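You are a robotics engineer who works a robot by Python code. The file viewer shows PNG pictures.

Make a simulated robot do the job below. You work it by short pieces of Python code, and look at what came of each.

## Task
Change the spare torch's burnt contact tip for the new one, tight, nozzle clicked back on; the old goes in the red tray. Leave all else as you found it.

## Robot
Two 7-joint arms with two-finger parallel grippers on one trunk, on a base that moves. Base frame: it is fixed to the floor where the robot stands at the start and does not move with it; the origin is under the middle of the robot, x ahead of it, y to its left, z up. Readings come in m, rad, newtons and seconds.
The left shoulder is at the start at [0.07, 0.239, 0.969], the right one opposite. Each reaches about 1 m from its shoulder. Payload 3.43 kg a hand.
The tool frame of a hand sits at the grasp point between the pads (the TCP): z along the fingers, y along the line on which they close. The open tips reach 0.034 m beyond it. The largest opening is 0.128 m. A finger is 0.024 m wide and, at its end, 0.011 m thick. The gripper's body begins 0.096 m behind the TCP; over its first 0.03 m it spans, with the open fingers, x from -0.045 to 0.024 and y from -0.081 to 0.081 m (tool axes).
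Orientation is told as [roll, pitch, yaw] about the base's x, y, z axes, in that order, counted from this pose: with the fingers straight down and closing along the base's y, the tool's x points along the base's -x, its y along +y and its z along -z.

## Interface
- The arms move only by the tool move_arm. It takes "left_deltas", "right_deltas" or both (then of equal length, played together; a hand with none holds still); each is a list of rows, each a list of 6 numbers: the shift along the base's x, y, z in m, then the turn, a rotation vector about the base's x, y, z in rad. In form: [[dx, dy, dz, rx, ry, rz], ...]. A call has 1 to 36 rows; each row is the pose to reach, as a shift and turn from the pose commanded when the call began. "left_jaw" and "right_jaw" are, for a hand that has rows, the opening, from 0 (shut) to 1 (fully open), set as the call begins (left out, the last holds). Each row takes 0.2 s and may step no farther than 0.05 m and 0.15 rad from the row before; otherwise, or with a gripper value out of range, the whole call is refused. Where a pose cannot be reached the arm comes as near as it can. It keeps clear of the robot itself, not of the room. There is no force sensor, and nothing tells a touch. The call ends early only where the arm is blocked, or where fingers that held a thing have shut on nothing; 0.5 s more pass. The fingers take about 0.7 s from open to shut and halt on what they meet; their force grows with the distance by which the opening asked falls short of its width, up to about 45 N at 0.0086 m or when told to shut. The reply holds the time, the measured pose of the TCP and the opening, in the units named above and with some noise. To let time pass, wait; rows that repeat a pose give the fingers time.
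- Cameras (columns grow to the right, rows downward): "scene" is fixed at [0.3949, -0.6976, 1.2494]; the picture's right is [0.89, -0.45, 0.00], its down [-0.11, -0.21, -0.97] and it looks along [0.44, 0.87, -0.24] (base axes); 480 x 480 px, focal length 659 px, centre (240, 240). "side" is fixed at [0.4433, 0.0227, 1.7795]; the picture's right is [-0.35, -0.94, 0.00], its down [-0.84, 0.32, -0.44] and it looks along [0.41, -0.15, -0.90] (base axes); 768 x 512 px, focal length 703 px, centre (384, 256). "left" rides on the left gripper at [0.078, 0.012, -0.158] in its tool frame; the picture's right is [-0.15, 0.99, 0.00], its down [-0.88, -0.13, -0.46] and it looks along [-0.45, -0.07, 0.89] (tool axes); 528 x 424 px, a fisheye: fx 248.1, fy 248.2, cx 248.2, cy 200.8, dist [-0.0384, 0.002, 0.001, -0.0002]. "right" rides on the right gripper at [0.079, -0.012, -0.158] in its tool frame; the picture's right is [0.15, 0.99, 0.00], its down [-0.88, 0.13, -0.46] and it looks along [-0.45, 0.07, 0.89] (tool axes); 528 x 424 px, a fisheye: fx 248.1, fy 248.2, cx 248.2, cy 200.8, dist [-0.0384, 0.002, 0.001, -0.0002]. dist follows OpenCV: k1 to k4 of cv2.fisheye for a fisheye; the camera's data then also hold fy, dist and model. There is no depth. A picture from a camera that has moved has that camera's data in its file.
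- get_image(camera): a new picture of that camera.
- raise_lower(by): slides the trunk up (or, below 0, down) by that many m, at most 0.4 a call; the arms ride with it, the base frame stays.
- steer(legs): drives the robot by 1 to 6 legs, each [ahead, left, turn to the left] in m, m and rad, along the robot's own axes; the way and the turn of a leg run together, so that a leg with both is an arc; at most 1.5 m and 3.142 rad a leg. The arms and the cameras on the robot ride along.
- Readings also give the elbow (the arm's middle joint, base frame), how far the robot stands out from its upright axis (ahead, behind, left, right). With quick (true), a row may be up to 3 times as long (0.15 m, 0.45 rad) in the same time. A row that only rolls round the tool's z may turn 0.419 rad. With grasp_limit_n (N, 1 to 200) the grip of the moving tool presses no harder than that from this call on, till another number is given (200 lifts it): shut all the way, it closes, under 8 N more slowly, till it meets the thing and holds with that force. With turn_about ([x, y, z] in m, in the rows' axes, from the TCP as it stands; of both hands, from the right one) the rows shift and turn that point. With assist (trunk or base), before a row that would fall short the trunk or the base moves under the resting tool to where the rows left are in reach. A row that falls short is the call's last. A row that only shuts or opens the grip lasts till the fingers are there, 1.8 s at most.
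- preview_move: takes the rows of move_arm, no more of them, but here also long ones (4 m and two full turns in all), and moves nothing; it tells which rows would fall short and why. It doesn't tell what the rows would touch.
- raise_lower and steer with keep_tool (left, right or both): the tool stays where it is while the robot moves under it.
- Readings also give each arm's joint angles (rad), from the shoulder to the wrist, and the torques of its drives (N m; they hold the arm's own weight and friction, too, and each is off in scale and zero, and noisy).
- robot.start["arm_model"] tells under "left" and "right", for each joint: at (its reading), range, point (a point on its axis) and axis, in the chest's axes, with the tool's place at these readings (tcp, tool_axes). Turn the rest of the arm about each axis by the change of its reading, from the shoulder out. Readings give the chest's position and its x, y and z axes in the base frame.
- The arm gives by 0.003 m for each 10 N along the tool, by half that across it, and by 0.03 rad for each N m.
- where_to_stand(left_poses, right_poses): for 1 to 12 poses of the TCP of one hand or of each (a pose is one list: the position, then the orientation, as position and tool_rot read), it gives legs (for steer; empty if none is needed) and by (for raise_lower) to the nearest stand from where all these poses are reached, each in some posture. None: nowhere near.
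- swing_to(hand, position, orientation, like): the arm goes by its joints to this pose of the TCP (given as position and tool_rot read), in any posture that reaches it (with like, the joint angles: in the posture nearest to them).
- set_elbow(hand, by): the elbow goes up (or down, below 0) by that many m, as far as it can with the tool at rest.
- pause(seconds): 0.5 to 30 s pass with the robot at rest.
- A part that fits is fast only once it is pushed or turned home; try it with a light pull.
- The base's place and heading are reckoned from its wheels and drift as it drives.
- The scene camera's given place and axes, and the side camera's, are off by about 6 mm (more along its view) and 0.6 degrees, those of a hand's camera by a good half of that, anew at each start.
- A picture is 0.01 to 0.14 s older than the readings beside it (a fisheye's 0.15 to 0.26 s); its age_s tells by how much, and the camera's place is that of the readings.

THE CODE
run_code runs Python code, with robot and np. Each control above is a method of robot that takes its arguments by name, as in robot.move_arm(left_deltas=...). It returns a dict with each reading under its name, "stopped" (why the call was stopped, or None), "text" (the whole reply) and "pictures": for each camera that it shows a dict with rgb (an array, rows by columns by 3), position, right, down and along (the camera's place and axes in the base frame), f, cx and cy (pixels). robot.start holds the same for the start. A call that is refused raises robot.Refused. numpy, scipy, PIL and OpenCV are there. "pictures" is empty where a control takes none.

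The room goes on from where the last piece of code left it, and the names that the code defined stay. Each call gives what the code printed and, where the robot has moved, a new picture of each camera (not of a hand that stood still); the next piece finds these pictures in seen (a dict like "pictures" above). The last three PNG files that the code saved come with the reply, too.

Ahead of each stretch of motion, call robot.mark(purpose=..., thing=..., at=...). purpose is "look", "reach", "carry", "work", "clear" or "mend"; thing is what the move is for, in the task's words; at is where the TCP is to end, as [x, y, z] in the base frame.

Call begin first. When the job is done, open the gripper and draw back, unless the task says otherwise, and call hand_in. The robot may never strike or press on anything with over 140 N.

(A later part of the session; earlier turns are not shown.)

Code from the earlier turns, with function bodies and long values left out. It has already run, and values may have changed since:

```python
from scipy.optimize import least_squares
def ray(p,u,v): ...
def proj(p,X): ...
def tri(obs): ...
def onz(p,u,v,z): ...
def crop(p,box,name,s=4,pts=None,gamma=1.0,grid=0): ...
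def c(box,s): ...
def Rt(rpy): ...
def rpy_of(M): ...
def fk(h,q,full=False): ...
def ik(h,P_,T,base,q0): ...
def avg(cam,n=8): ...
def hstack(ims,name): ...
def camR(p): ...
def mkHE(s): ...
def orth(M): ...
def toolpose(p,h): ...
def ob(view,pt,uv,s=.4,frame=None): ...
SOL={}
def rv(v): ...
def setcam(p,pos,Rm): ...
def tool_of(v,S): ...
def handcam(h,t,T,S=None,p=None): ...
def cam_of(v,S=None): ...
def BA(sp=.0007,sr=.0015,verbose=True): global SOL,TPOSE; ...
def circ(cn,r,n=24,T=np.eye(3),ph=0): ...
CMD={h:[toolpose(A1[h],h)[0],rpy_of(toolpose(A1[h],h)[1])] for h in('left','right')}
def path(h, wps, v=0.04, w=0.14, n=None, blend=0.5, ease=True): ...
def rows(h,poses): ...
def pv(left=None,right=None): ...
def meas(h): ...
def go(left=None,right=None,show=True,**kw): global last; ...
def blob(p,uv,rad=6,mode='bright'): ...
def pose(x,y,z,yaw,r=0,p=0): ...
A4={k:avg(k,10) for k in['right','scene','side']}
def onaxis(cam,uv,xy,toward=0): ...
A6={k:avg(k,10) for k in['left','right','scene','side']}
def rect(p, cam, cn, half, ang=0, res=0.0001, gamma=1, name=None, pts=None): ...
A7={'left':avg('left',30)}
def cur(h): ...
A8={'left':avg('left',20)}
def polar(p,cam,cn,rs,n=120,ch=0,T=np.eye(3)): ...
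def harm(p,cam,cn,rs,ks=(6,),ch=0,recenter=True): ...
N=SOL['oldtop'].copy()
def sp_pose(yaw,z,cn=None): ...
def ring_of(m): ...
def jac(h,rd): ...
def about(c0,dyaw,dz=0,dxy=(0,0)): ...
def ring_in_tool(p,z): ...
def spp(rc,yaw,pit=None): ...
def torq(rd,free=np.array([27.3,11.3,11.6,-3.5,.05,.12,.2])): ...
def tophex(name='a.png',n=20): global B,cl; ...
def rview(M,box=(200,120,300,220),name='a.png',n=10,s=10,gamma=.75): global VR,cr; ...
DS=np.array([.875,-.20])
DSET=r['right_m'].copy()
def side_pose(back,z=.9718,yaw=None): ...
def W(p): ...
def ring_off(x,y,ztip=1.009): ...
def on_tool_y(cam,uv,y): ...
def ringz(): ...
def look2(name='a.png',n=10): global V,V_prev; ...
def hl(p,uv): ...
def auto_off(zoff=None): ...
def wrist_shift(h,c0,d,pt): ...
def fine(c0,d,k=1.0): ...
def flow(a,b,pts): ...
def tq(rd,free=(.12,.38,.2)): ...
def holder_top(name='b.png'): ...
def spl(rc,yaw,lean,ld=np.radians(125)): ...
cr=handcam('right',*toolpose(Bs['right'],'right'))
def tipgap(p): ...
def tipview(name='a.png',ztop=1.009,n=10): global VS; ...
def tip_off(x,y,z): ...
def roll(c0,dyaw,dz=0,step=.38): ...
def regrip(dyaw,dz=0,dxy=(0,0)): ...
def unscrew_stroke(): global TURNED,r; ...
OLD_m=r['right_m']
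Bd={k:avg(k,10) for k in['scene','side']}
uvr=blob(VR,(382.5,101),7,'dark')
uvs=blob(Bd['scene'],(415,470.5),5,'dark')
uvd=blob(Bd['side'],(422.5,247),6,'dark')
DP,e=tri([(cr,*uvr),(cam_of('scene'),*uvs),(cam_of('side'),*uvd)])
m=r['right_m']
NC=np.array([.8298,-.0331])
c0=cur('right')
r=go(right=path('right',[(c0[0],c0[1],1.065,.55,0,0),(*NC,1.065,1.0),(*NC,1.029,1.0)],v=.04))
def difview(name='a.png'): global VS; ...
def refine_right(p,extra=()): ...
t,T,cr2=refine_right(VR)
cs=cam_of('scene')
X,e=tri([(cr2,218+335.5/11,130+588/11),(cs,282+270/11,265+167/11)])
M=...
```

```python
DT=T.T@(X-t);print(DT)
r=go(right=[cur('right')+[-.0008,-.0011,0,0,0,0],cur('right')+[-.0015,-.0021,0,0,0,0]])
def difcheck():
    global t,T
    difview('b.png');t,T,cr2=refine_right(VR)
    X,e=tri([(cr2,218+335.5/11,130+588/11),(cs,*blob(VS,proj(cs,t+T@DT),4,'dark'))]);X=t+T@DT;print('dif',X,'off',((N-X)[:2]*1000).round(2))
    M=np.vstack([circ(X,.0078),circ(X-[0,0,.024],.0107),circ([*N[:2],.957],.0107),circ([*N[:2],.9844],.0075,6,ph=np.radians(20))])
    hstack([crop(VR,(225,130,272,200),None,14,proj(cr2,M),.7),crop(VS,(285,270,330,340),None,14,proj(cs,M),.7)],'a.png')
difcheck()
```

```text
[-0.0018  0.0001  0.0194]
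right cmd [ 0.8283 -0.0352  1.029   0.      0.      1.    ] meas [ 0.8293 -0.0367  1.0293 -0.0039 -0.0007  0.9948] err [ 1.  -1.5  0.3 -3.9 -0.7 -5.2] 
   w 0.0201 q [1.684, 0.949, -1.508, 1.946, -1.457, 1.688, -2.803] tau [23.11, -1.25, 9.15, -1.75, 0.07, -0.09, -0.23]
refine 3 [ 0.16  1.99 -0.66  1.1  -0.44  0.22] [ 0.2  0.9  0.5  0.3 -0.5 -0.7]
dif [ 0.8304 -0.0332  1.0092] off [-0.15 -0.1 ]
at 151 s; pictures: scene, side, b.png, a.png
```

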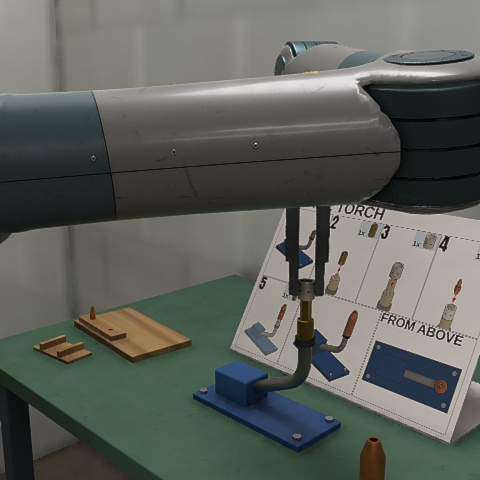

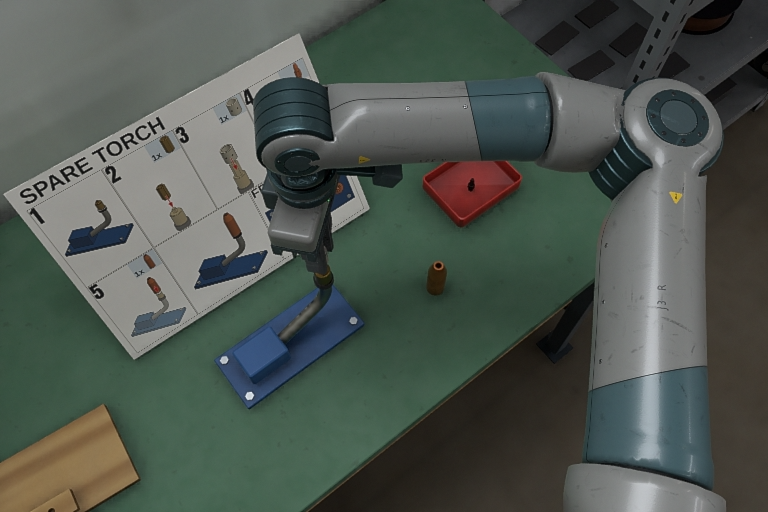

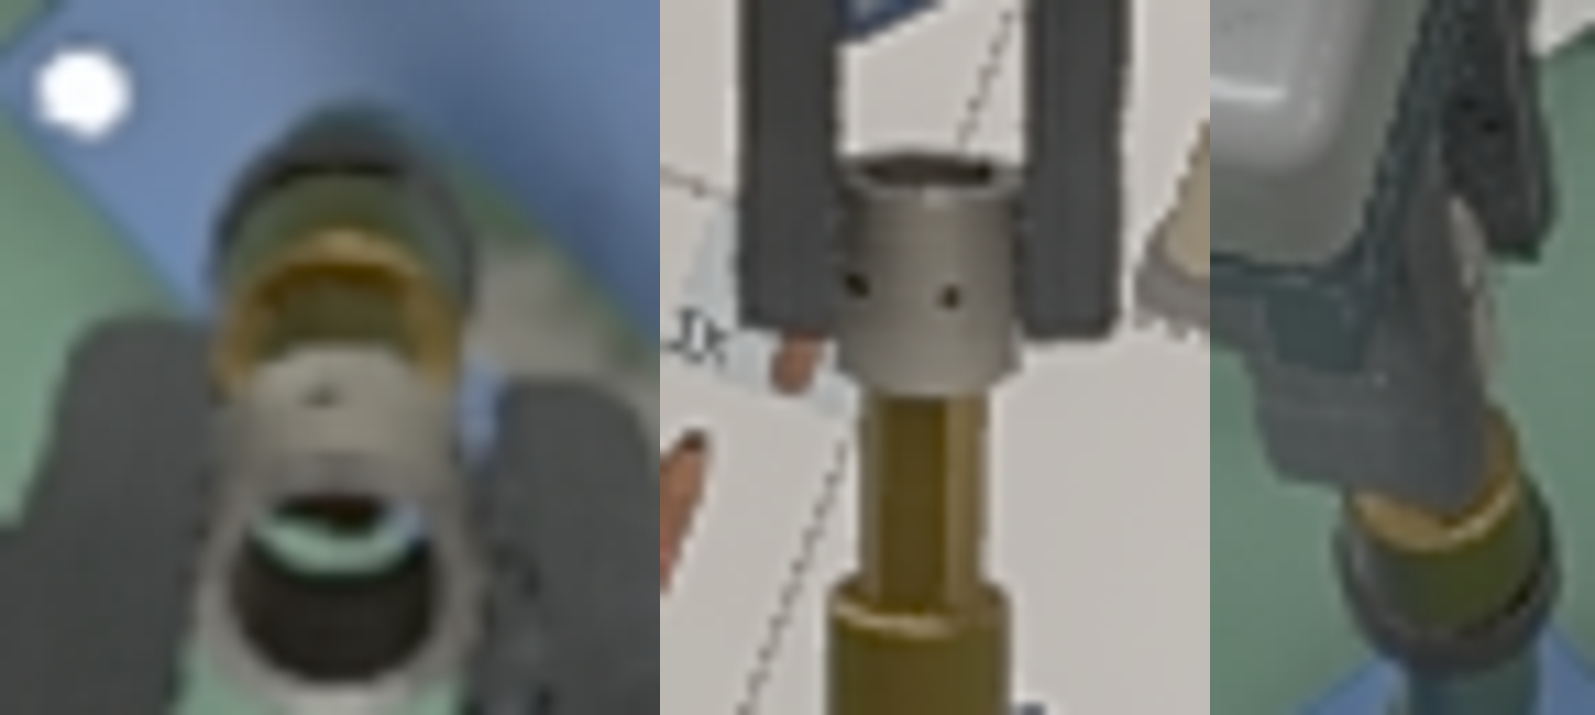

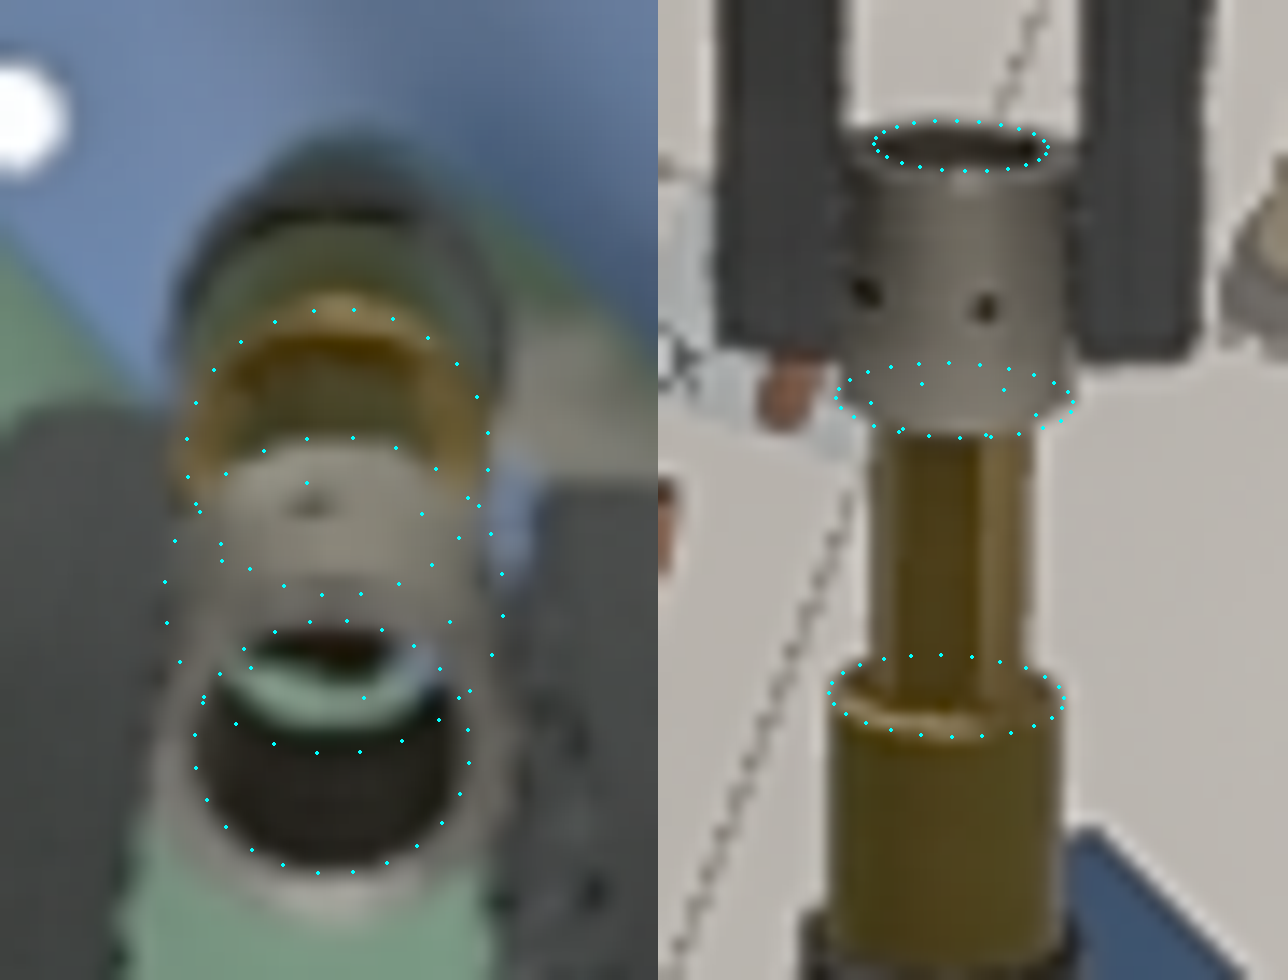

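```python
c0=cur('right')
r=go(right=[c0+[-.0002,.0004,-z,0,0,0] for z in(.0015,.003,.005)]);difcheck()
```

```text
right cmd [ 0.8281 -0.0348  1.024   0.      0.      1.    ] meas [ 0.8295 -0.0367  1.0224 -0.0022  0.0008  0.9967] err [ 1.4 -1.9 -1.6 -2.2  0.8 -3.3] 
   w 0.0201 q [1.676, 0.949, -1.511, 1.95, -1.466, 1.681, -2.803] tau [22.09, -0.77, 8.77, -1.73, -0.1, -0.15, -0.21]
refine 3 [ 0.05  1.49  0.64  1.59  0.16 -0.5 ] [ 0.1  0.3 -0.1 -0.1  0.2  0.5]
dif [ 0.8305 -0.0337  1.0036] off [-0.2   0.39]
at 152 s; pictures: scene, right, side, b.png, a.png
```

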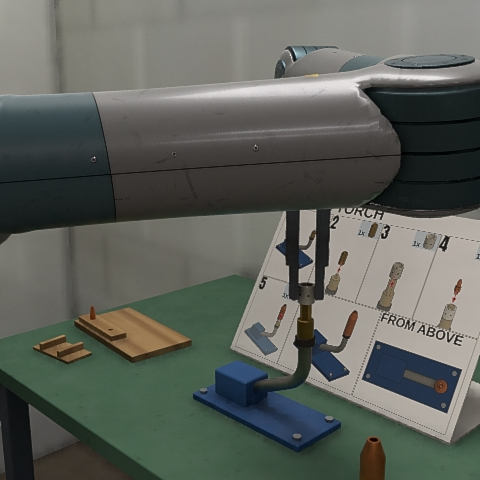

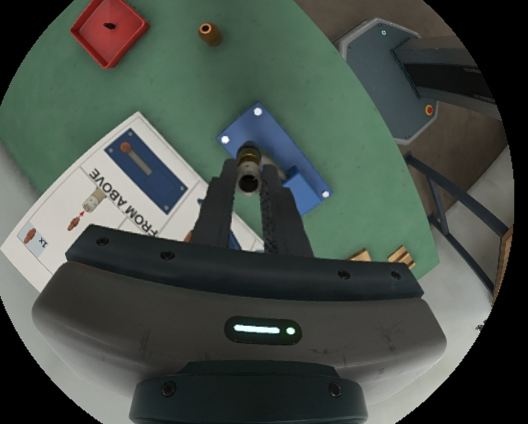

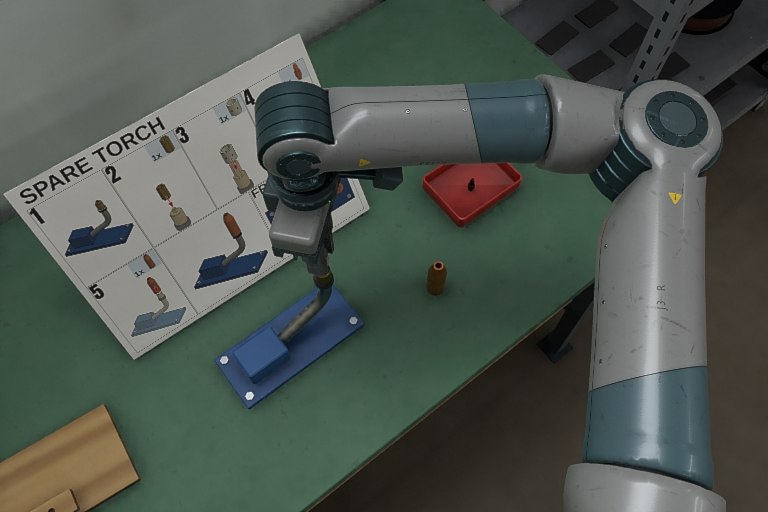

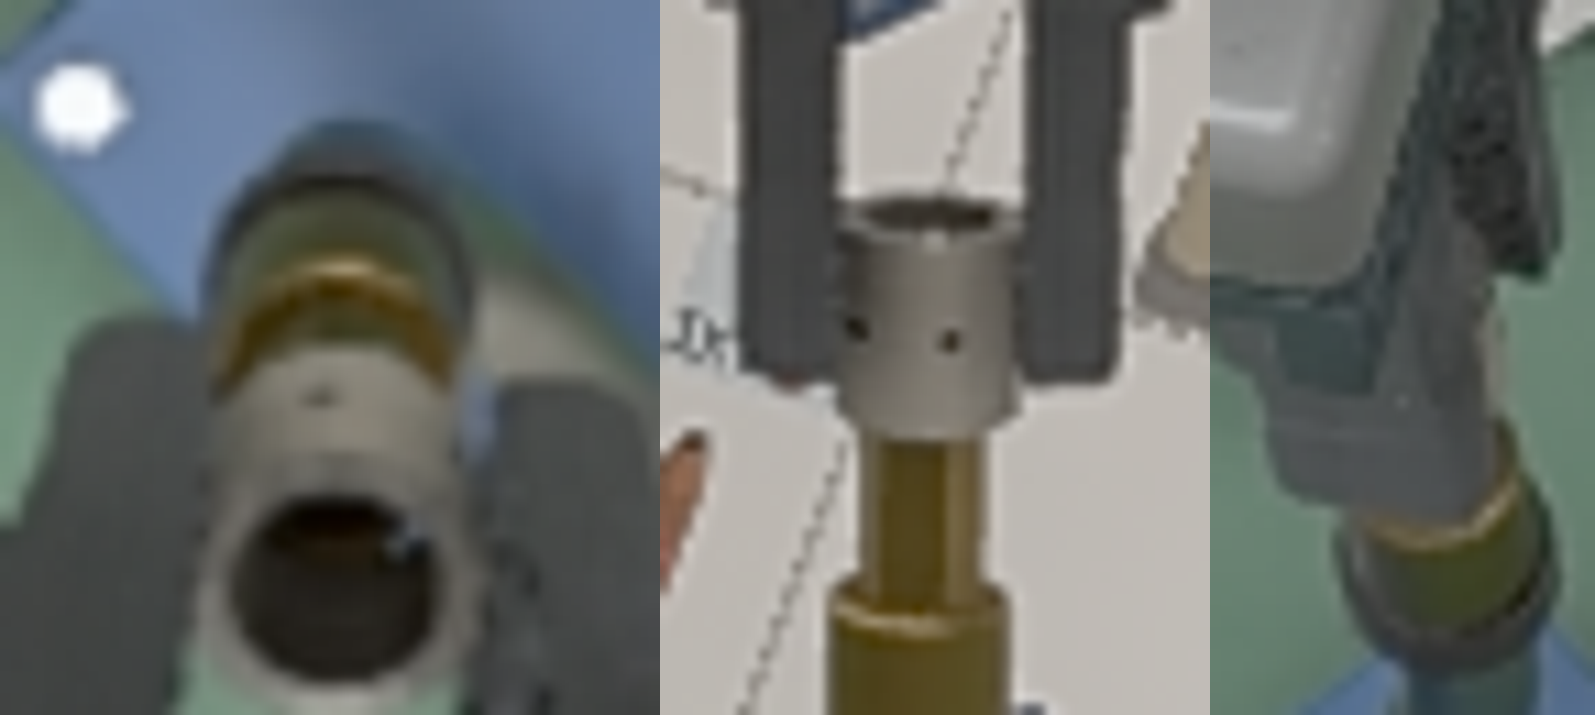

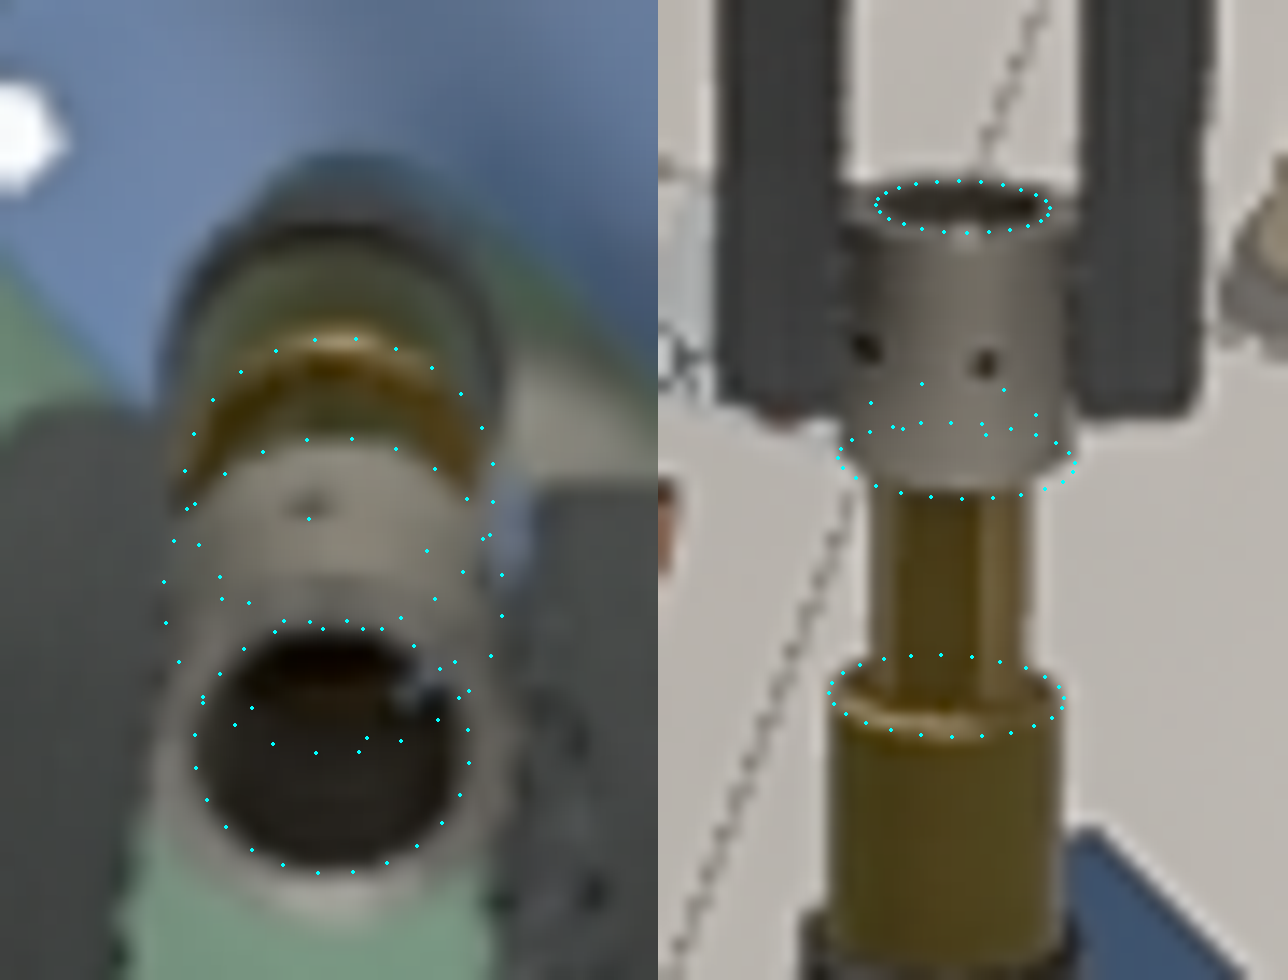

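```python
c0=cur('right')
r=go(right=[c0+[-.0003,.0004,-z,0,0,0] for z in(.005,.012,.018,.022,.0245)])
VS=avg('scene',12);hstack([crop(v,(288,274,326,350),None,12,gamma=.6) for v in(A4['scene'],VS)],'a.png')
```

```text
right cmd [ 0.8278 -0.0344  0.9995  0.      0.      1.    ] meas [ 0.8282 -0.0359  1.0003 -0.0038  0.0018  1.0012] err [ 0.4 -1.5  0.8 -3.8  1.8  1.2] 
   w 0.0201 q [1.637, 0.953, -1.522, 1.96, -1.499, 1.651, -2.806] tau [20.72, -2.23, 8.1, -0.97, 0.49, -0.44, -0.28]
at 154 s; pictures: scene, right, side, a.png
```

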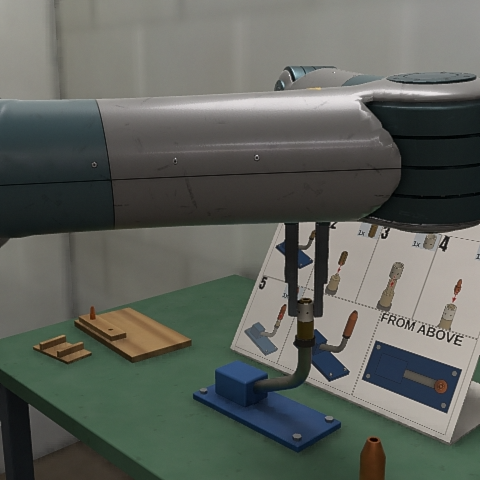

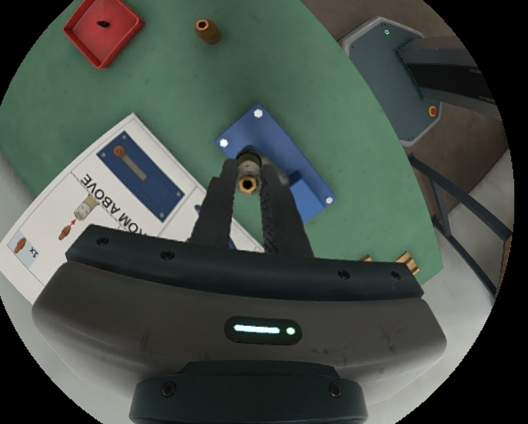

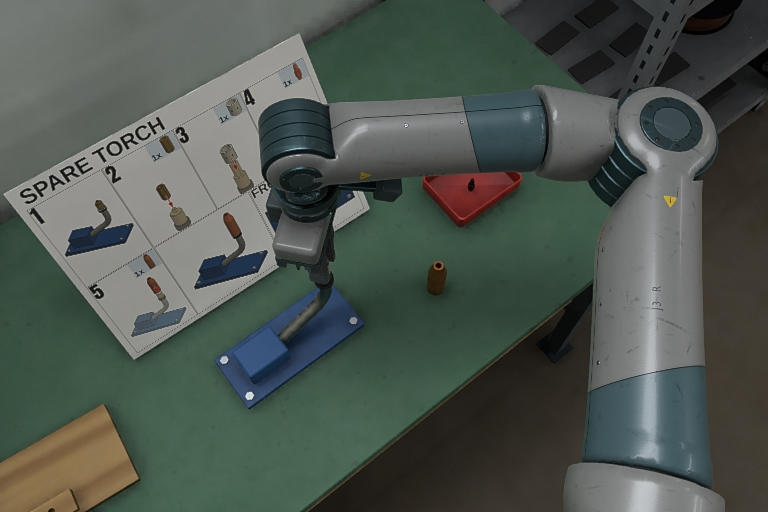

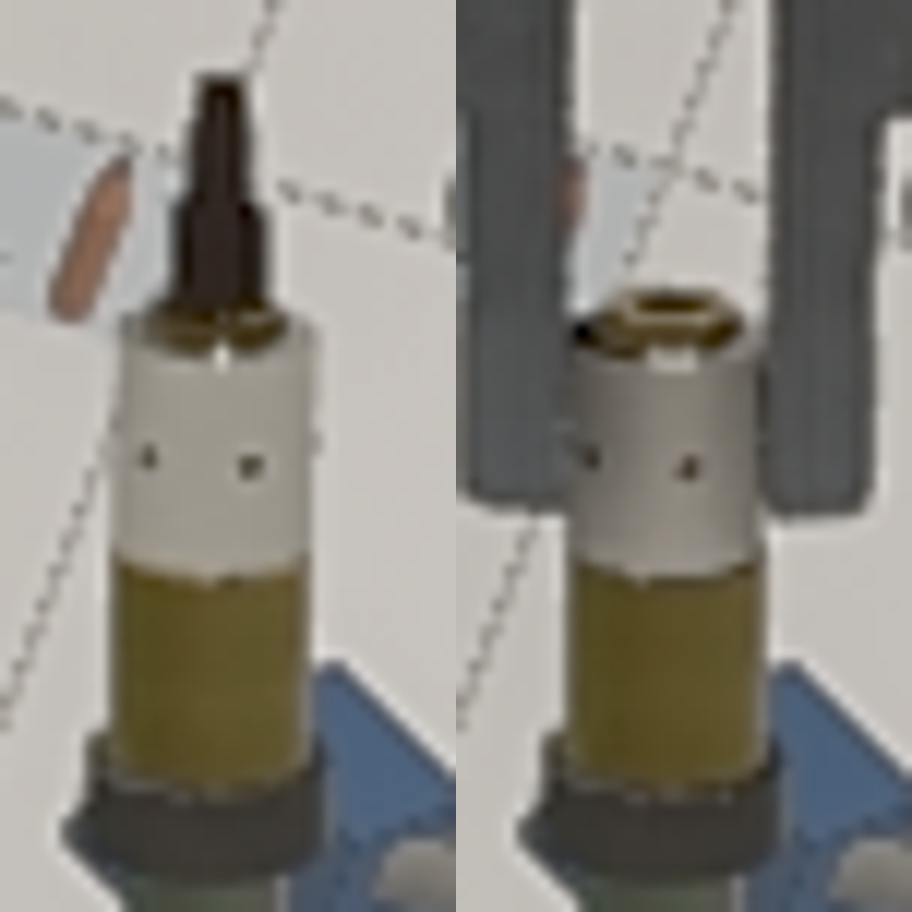

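```python
robot.mark(purpose='work',thing='gas diffuser',at=cur('right')[:3].tolist())
c0=cur('right');pc=c0[:3]+Rt(c0[3:])@DT+[.0005,.0003,0]
r=go(right=[np.r_[pc-Rt([0,0,y])@DT-[0,0,z],0,0,y] for y,z in((.9,.0003),(.76,.0006),(.62,.001),(.48,.0013),(.34,.0016),(.2,.002),(.08,.002))])
ims=[]
for p in(A6['left'],A7['left'],A8['left']):
    c_=handcam('left',*toolpose(p,'left'));ims.append(rect(p,c_,np.array([*SOL['newtop'][:2],.8325]),(.011,.011),0,.00005,gamma=1.3))
hstack(ims,'a.png')
VS=avg('scene',12);hstack([crop(v,(288,274,326,350),None,12,gamma=.6) for v in(A4['scene'],VS)],'b.png')
```

```text
right cmd [ 0.8274 -0.0328  0.9975  0.      0.      0.08  ] meas [ 0.8292 -0.0334  1.     -0.0025  0.0004  0.0818] err [ 1.7 -0.6  2.5 -2.5  0.4  1.8] 
   w 0.02 q [1.649, 0.948, -1.536, 1.958, -1.497, 1.644, -1.883] tau [16.5, -2.16, 5.77, 0.1, 1.16, -0.57, -0.17]
at 156 s; pictures: scene, right, side, a.png, b.png
```

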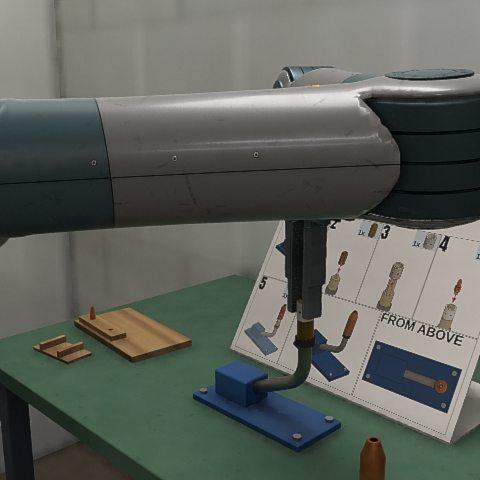

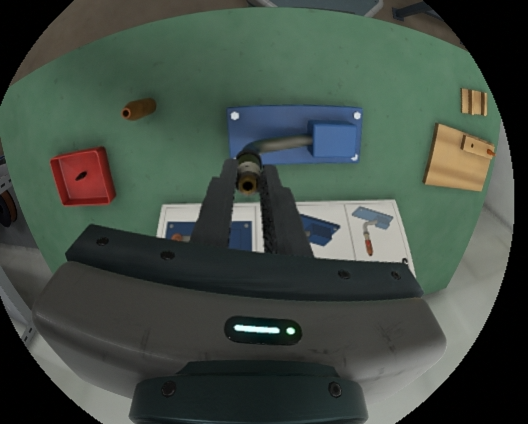

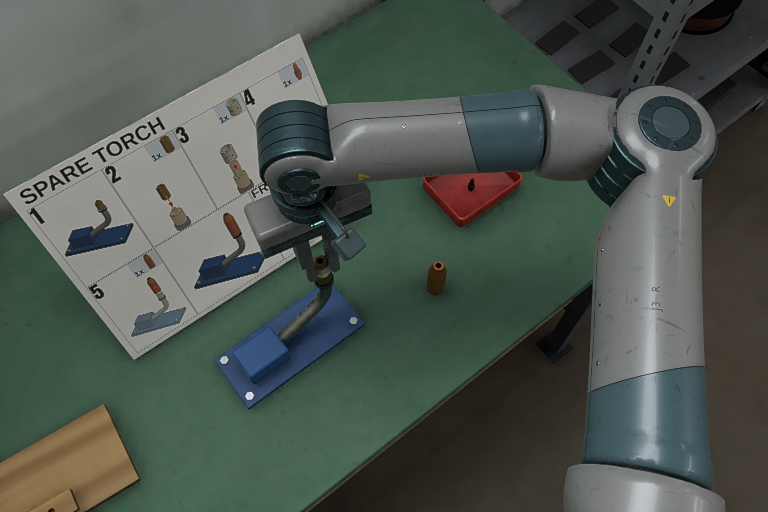

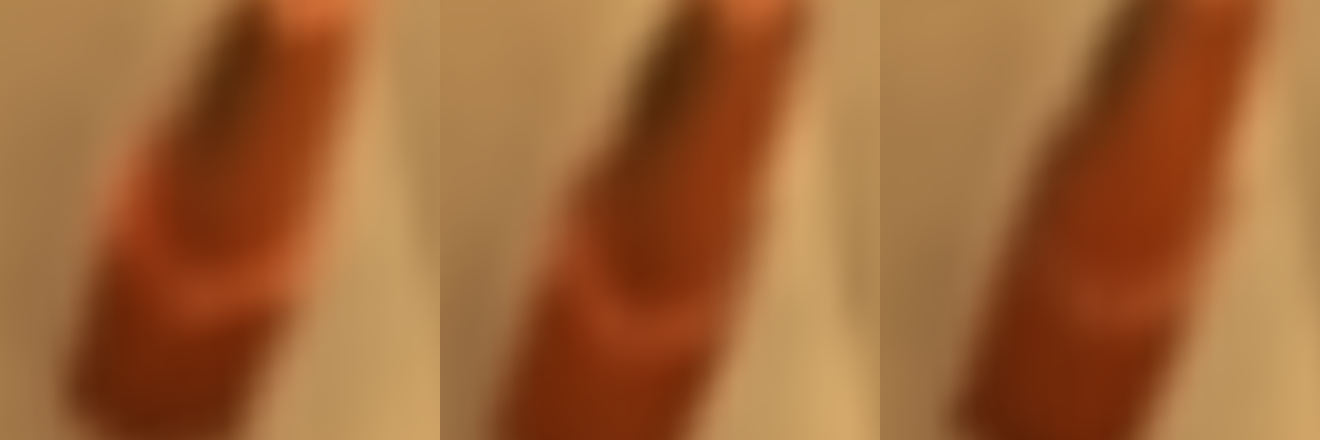

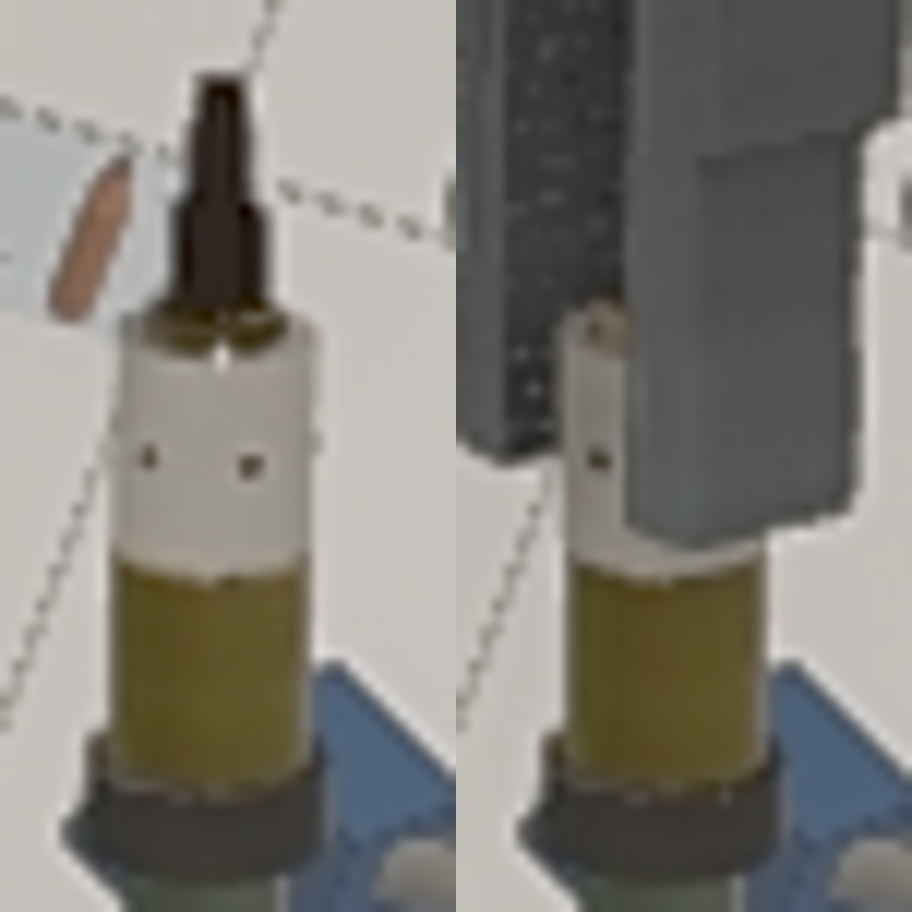

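```python
NT=SOL['newtop'].copy()
robot.mark(purpose='clear',thing='gas diffuser',at=[N[0],N[1],1.05])
r=go(right=[cur('right')+[.001,0,.002,0,0,0]],right_jaw=.27,grasp_limit_n=200)
c0=cur('right')
pr=path('right',[(c0[0],c0[1],1.075,.1),(NT[0],NT[1],.96,.23),(NT[0],NT[1],.865,.23)],v=.045,blend=.5);pv(right=pr)
print(pr[:5].round(3))
robot.mark(purpose='reach',thing='new contact tip',at=[NT[0],NT[1],.858])
r=go(right=pr)
m=r['right_m'];VS=avg('scene',10)
a=rview([m[:3]+Rt(m[3:])@[0,0,m[2]-z] for z in(.8464,.8325,.8216)],(218,135,278,200),None,10,11,.9)
hstack([a,crop(VS,(68,280,118,345),None,11,gamma=.65)],'a.png')
```

```text
right cmd [ 0.8284 -0.0328  0.9995  0.      0.      0.08  ] meas [ 0.829  -0.0328  0.9993 -0.0022  0.0004  0.0798] err [ 0.6 -0.  -0.2 -2.2  0.4 -0.2] 
   w 0.0348 q [1.648, 0.948, -1.536, 1.96, -1.497, 1.644, -1.878] tau [23.17, -0.88, 8.84, -1.81, 0.04, -0.08, -0.26]
every row is in reach
[[ 0.828 -0.033  1.021  0.     0.     0.086]
 [ 0.826 -0.026  1.062  0.     0.     0.099]
 [ 0.815  0.013  1.064  0.     0.     0.112]
 [ 0.803  0.053  1.055  0.     0.     0.122]
 [ 0.79   0.092  1.046  0.     0.     0.133]]
right cmd [0.6785 0.461  0.865  0.     0.     0.23  ] meas [ 0.6799  0.4614  0.8603 -0.0038  0.0037  0.228 ] err [ 1.4  0.4 -4.7 -3.8  3.7 -2. ] 
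   w 0.0348 q [1.473, -0.232, -1.691, 1.15, -1.62, 1.442, -1.651] tau [27.76, -1.59, 7.9, -0.77, -0.09, -0.16, -0.21]
at 161 s; pictures: scene, right, side, a.png
```

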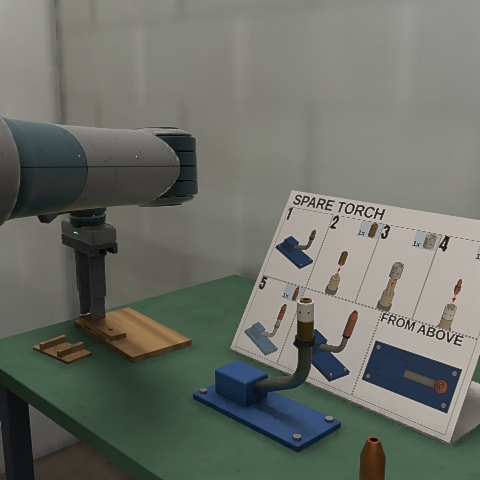

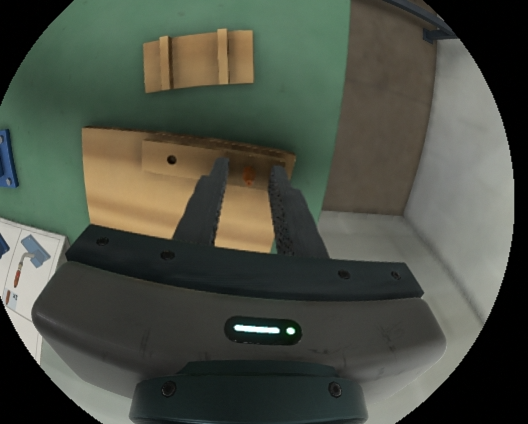

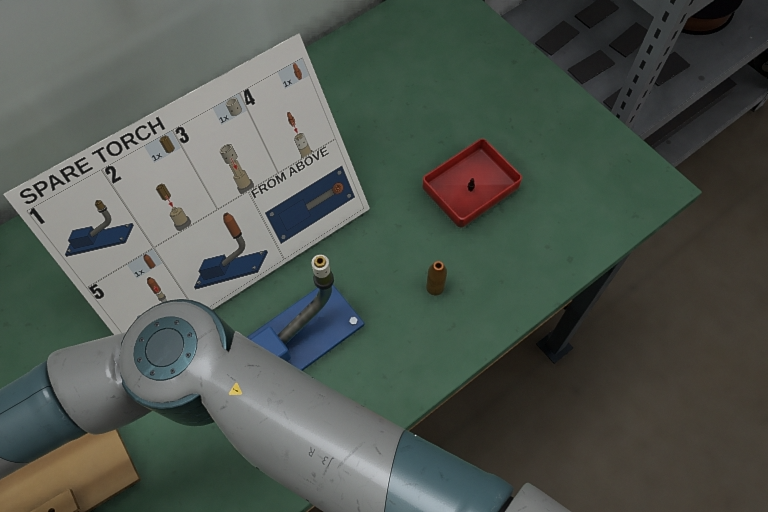

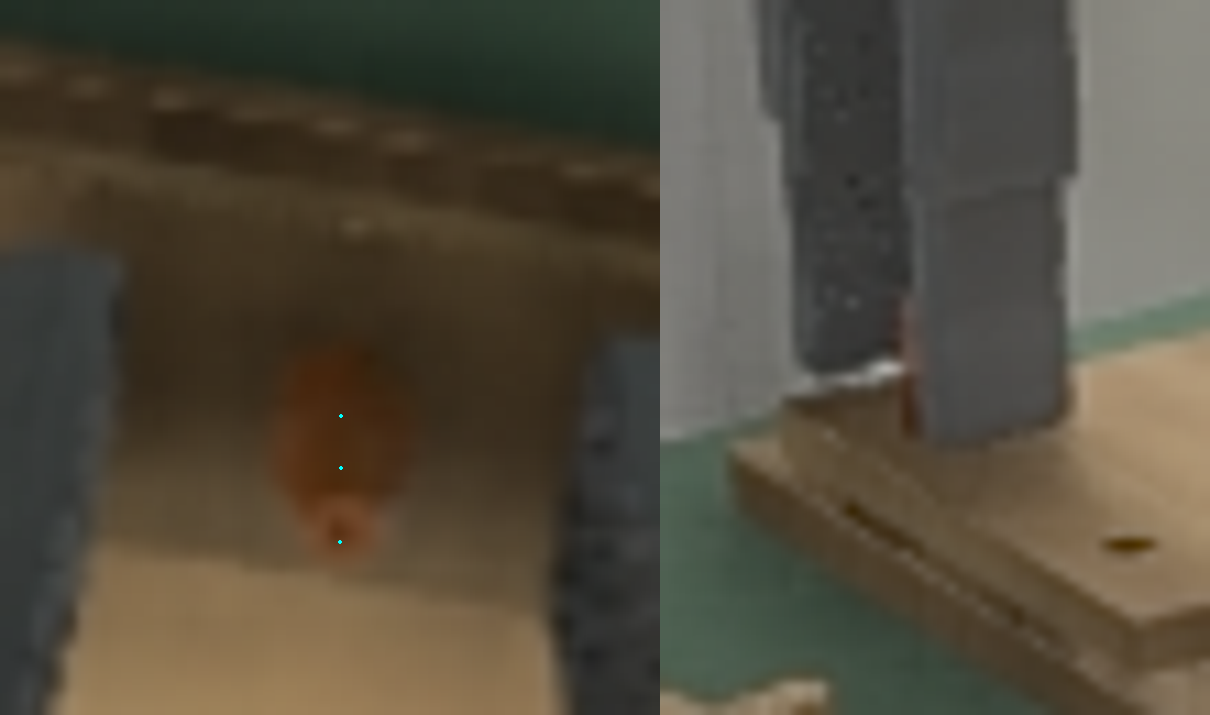

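```python
t,T=toolpose(VR,'right');w=.0348/2
F=np.array([t+T@[sx*.0116,sy*y,.034] for sx in(1,-1) for sy in(1,-1) for y in(w,w+.010)])
VR=avg('right',40)
g=VR['rgb'];ch=np.clip((g[...,0]/(g[...,1]+1)-1.2)*250,0,255);q=dict(VR);q['rgb']=np.stack([ch]*3,-1)
ax=t+T@[0,0,t[2]-.8216]
hstack([crop(VS,(72,295,112,330),None,16,proj(cs,F),.65),rect(q,cr,ax,(.013,.013),0,.00005,pts=circ(ax,.00577,6,ph=.23))],'a.png')
d=tip_off(341,530,.8464)
```

```text
offset mm [-0.83 -0.29] tool [ 0.88 -0.09  0.  ]
at 161 s; pictures: a.png
```

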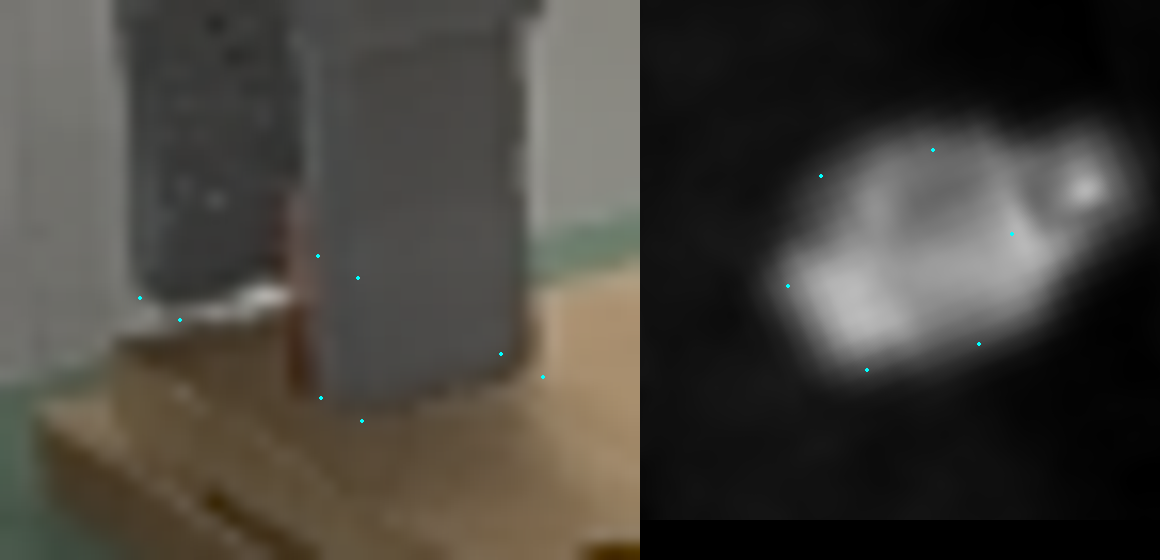

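```python
c1=cur('right')+[-.0003,0,-.0035,0,0,-.02]
r=go(right=[c1]*4,right_jaw=0)
m=r['right_m'];a=rview([m[:3]+Rt(m[3:])@[0,0,m[2]-z] for z in(.8464,.8325,.8216)],(218,135,278,200),None,10,11,.9)
hstack([a,crop(avg('scene',8),(68,280,118,345),None,11,gamma=.65)],'b.png')
if .0075<r['right_gripper_width']<.0098:
    robot.mark(purpose='carry',thing='new contact tip',at=[N[0],N[1],1.026])
    NC=np.array([.8294,-.0335])
    up=[c1+[0,0,z,0,0,0] for z in(.004,.010,.020)]
    sv=[x.copy() for x in CMD['right']];CMD['right']=[up[-1][:3],up[-1][3:]]
    pr=path('right',[(c1[0],c1[1],.98,.3),(*NC,1.09,1.0),(*NC,1.033,1.02)],v=.045);CMD['right']=sv
    r=go(right=np.vstack([up,pr]));tipview(ztop=1.02)
```

```text
right cmd [0.6782 0.461  0.8615 0.     0.     0.21  ] meas [ 0.6791  0.4613  0.8612 -0.0044  0.0043  0.2093] err [ 0.9  0.3 -0.3 -4.4  4.3 -0.7] 
   w 0.0085 q [1.471, -0.23, -1.691, 1.152, -1.62, 1.442, -1.632] tau [26.12, -1.74, 6.71, -0.92, 0.24, -0.07, -0.17]
right cmd [ 0.8294 -0.0335  1.033   0.      0.      1.02  ] meas [ 0.8276 -0.0347  1.0327  0.0011  0.0021  1.0219] err [-1.8 -1.2 -0.3  1.1  2.1  1.9] 
   w 0.0085 q [1.66, 0.944, -1.457, 1.948, -1.456, 1.723, -2.822] tau [22.41, -1.26, 8.99, -2.32, 0.02, -0.12, -0.23]
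at 166 s; pictures: scene, right, side, b.png, a.png
```

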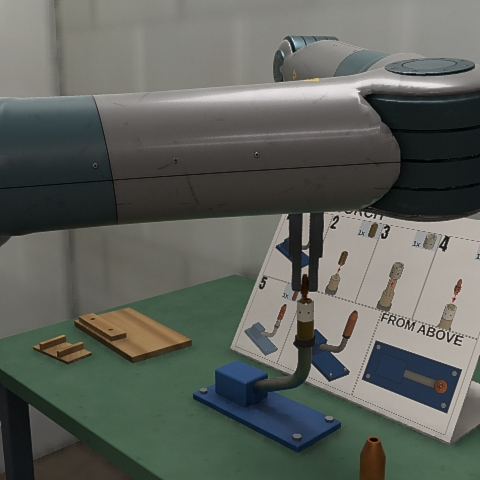

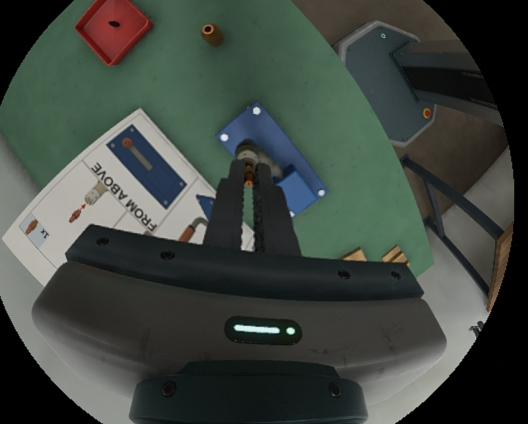

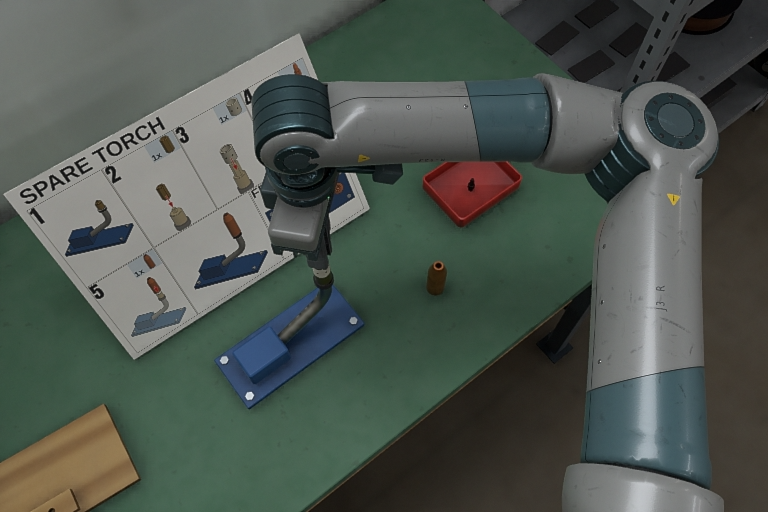

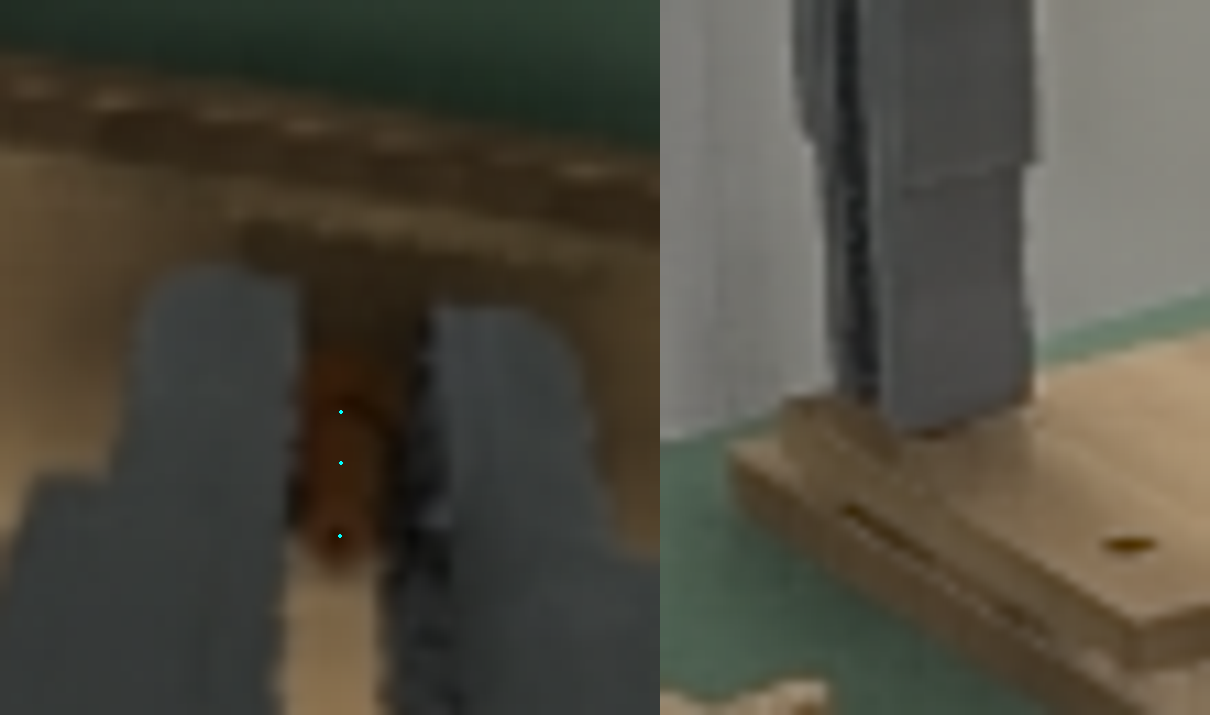

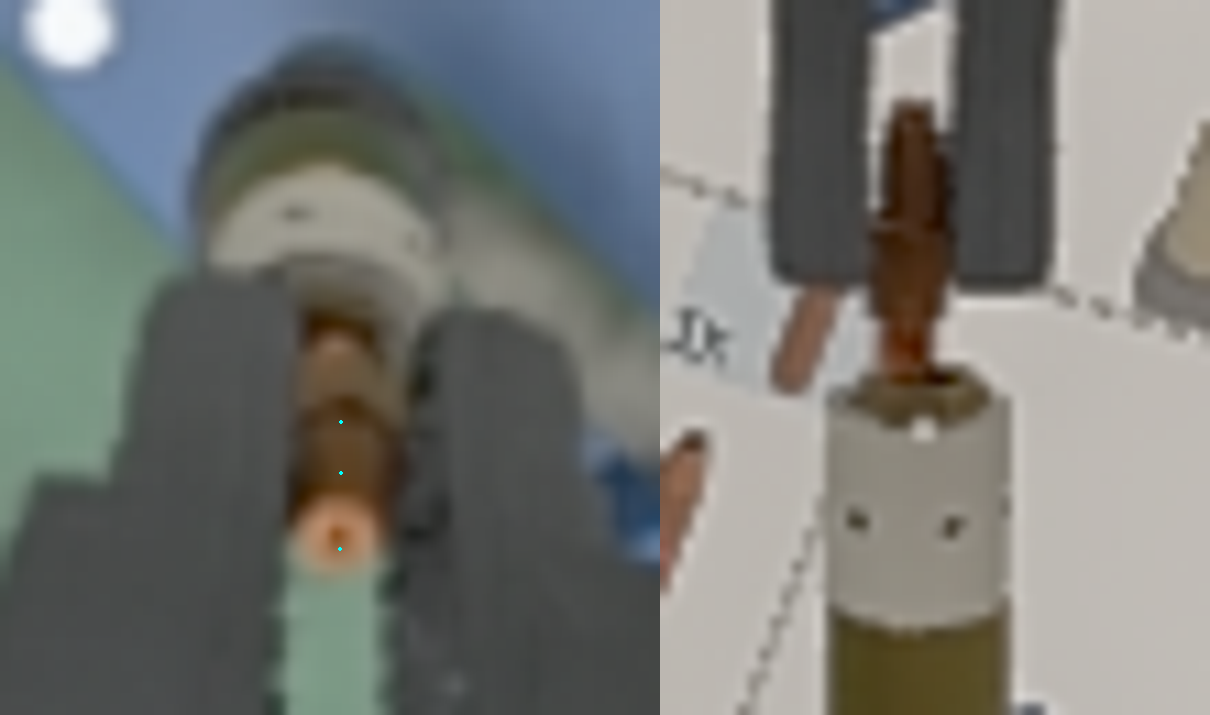

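```python
t,T,cr2=refine_right(VR)
X,e=tri([(cr2,218+338/11,135+537/11),(cs,282+254/11,265+104/11)]);print(X,e);TT=T.T@(X-t);print('in tool',TT)
def stud_off():
    global t,T
    t,T,cr2=refine_right(VR);S_e=t+T@(TT+[0,0,.0315]);d=(N-S_e)[:2];print('stud end',S_e,'off mm',(d*1000).round(2));return d
d=stud_off()
c0=cur('right')
r=go(right=[c0+[d[0]*s,d[1]*s,0,0,0,0] for s in(.5,1.0)]);tipview(ztop=1.0165);d=stud_off()
```

```text
refine 4 [ 0.9   0.64  0.78  1.03 -0.28 -2.9 ] [ 0.8 -0.  -0.4 -0.5  0.8  1.2 -1.5 -0.2]
[ 0.8284 -0.0333  1.0173] [array([0.6, 0.1]), array([ 0.4, -0. ])]
in tool [-0.0007  0.0004  0.0161]
refine 4 [ 0.9   0.64  0.78  1.03 -0.28 -2.9 ] [ 0.8 -0.  -0.4 -0.5  0.8  1.2 -1.5 -0.2]
stud end [ 0.8284 -0.0333  0.9858] off mm [ 1.9 -0. ]
right cmd [ 0.8313 -0.0335  1.033   0.      0.      1.02  ] meas [ 0.8291 -0.0346  1.0319  0.0006  0.0029  1.0234] err [-2.2 -1.1 -1.1  0.6  2.9  3.4] 
   w 0.0085 q [1.658, 0.942, -1.457, 1.939, -1.457, 1.721, -2.831] tau [22.45, -1.51, 8.81, -1.86, -0.09, -0.11, -0.21]
refine 4 [-0.13  0.63 -0.51 -0.07  0.34 -1.07] [ 0.5  0.5  0.1  0.2  0.9  0.6 -1.4 -1.2]
stud end [ 0.8289 -0.0333  0.9838] off mm [1.36 0.03]
at 167 s; pictures: scene, side, a.png
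```

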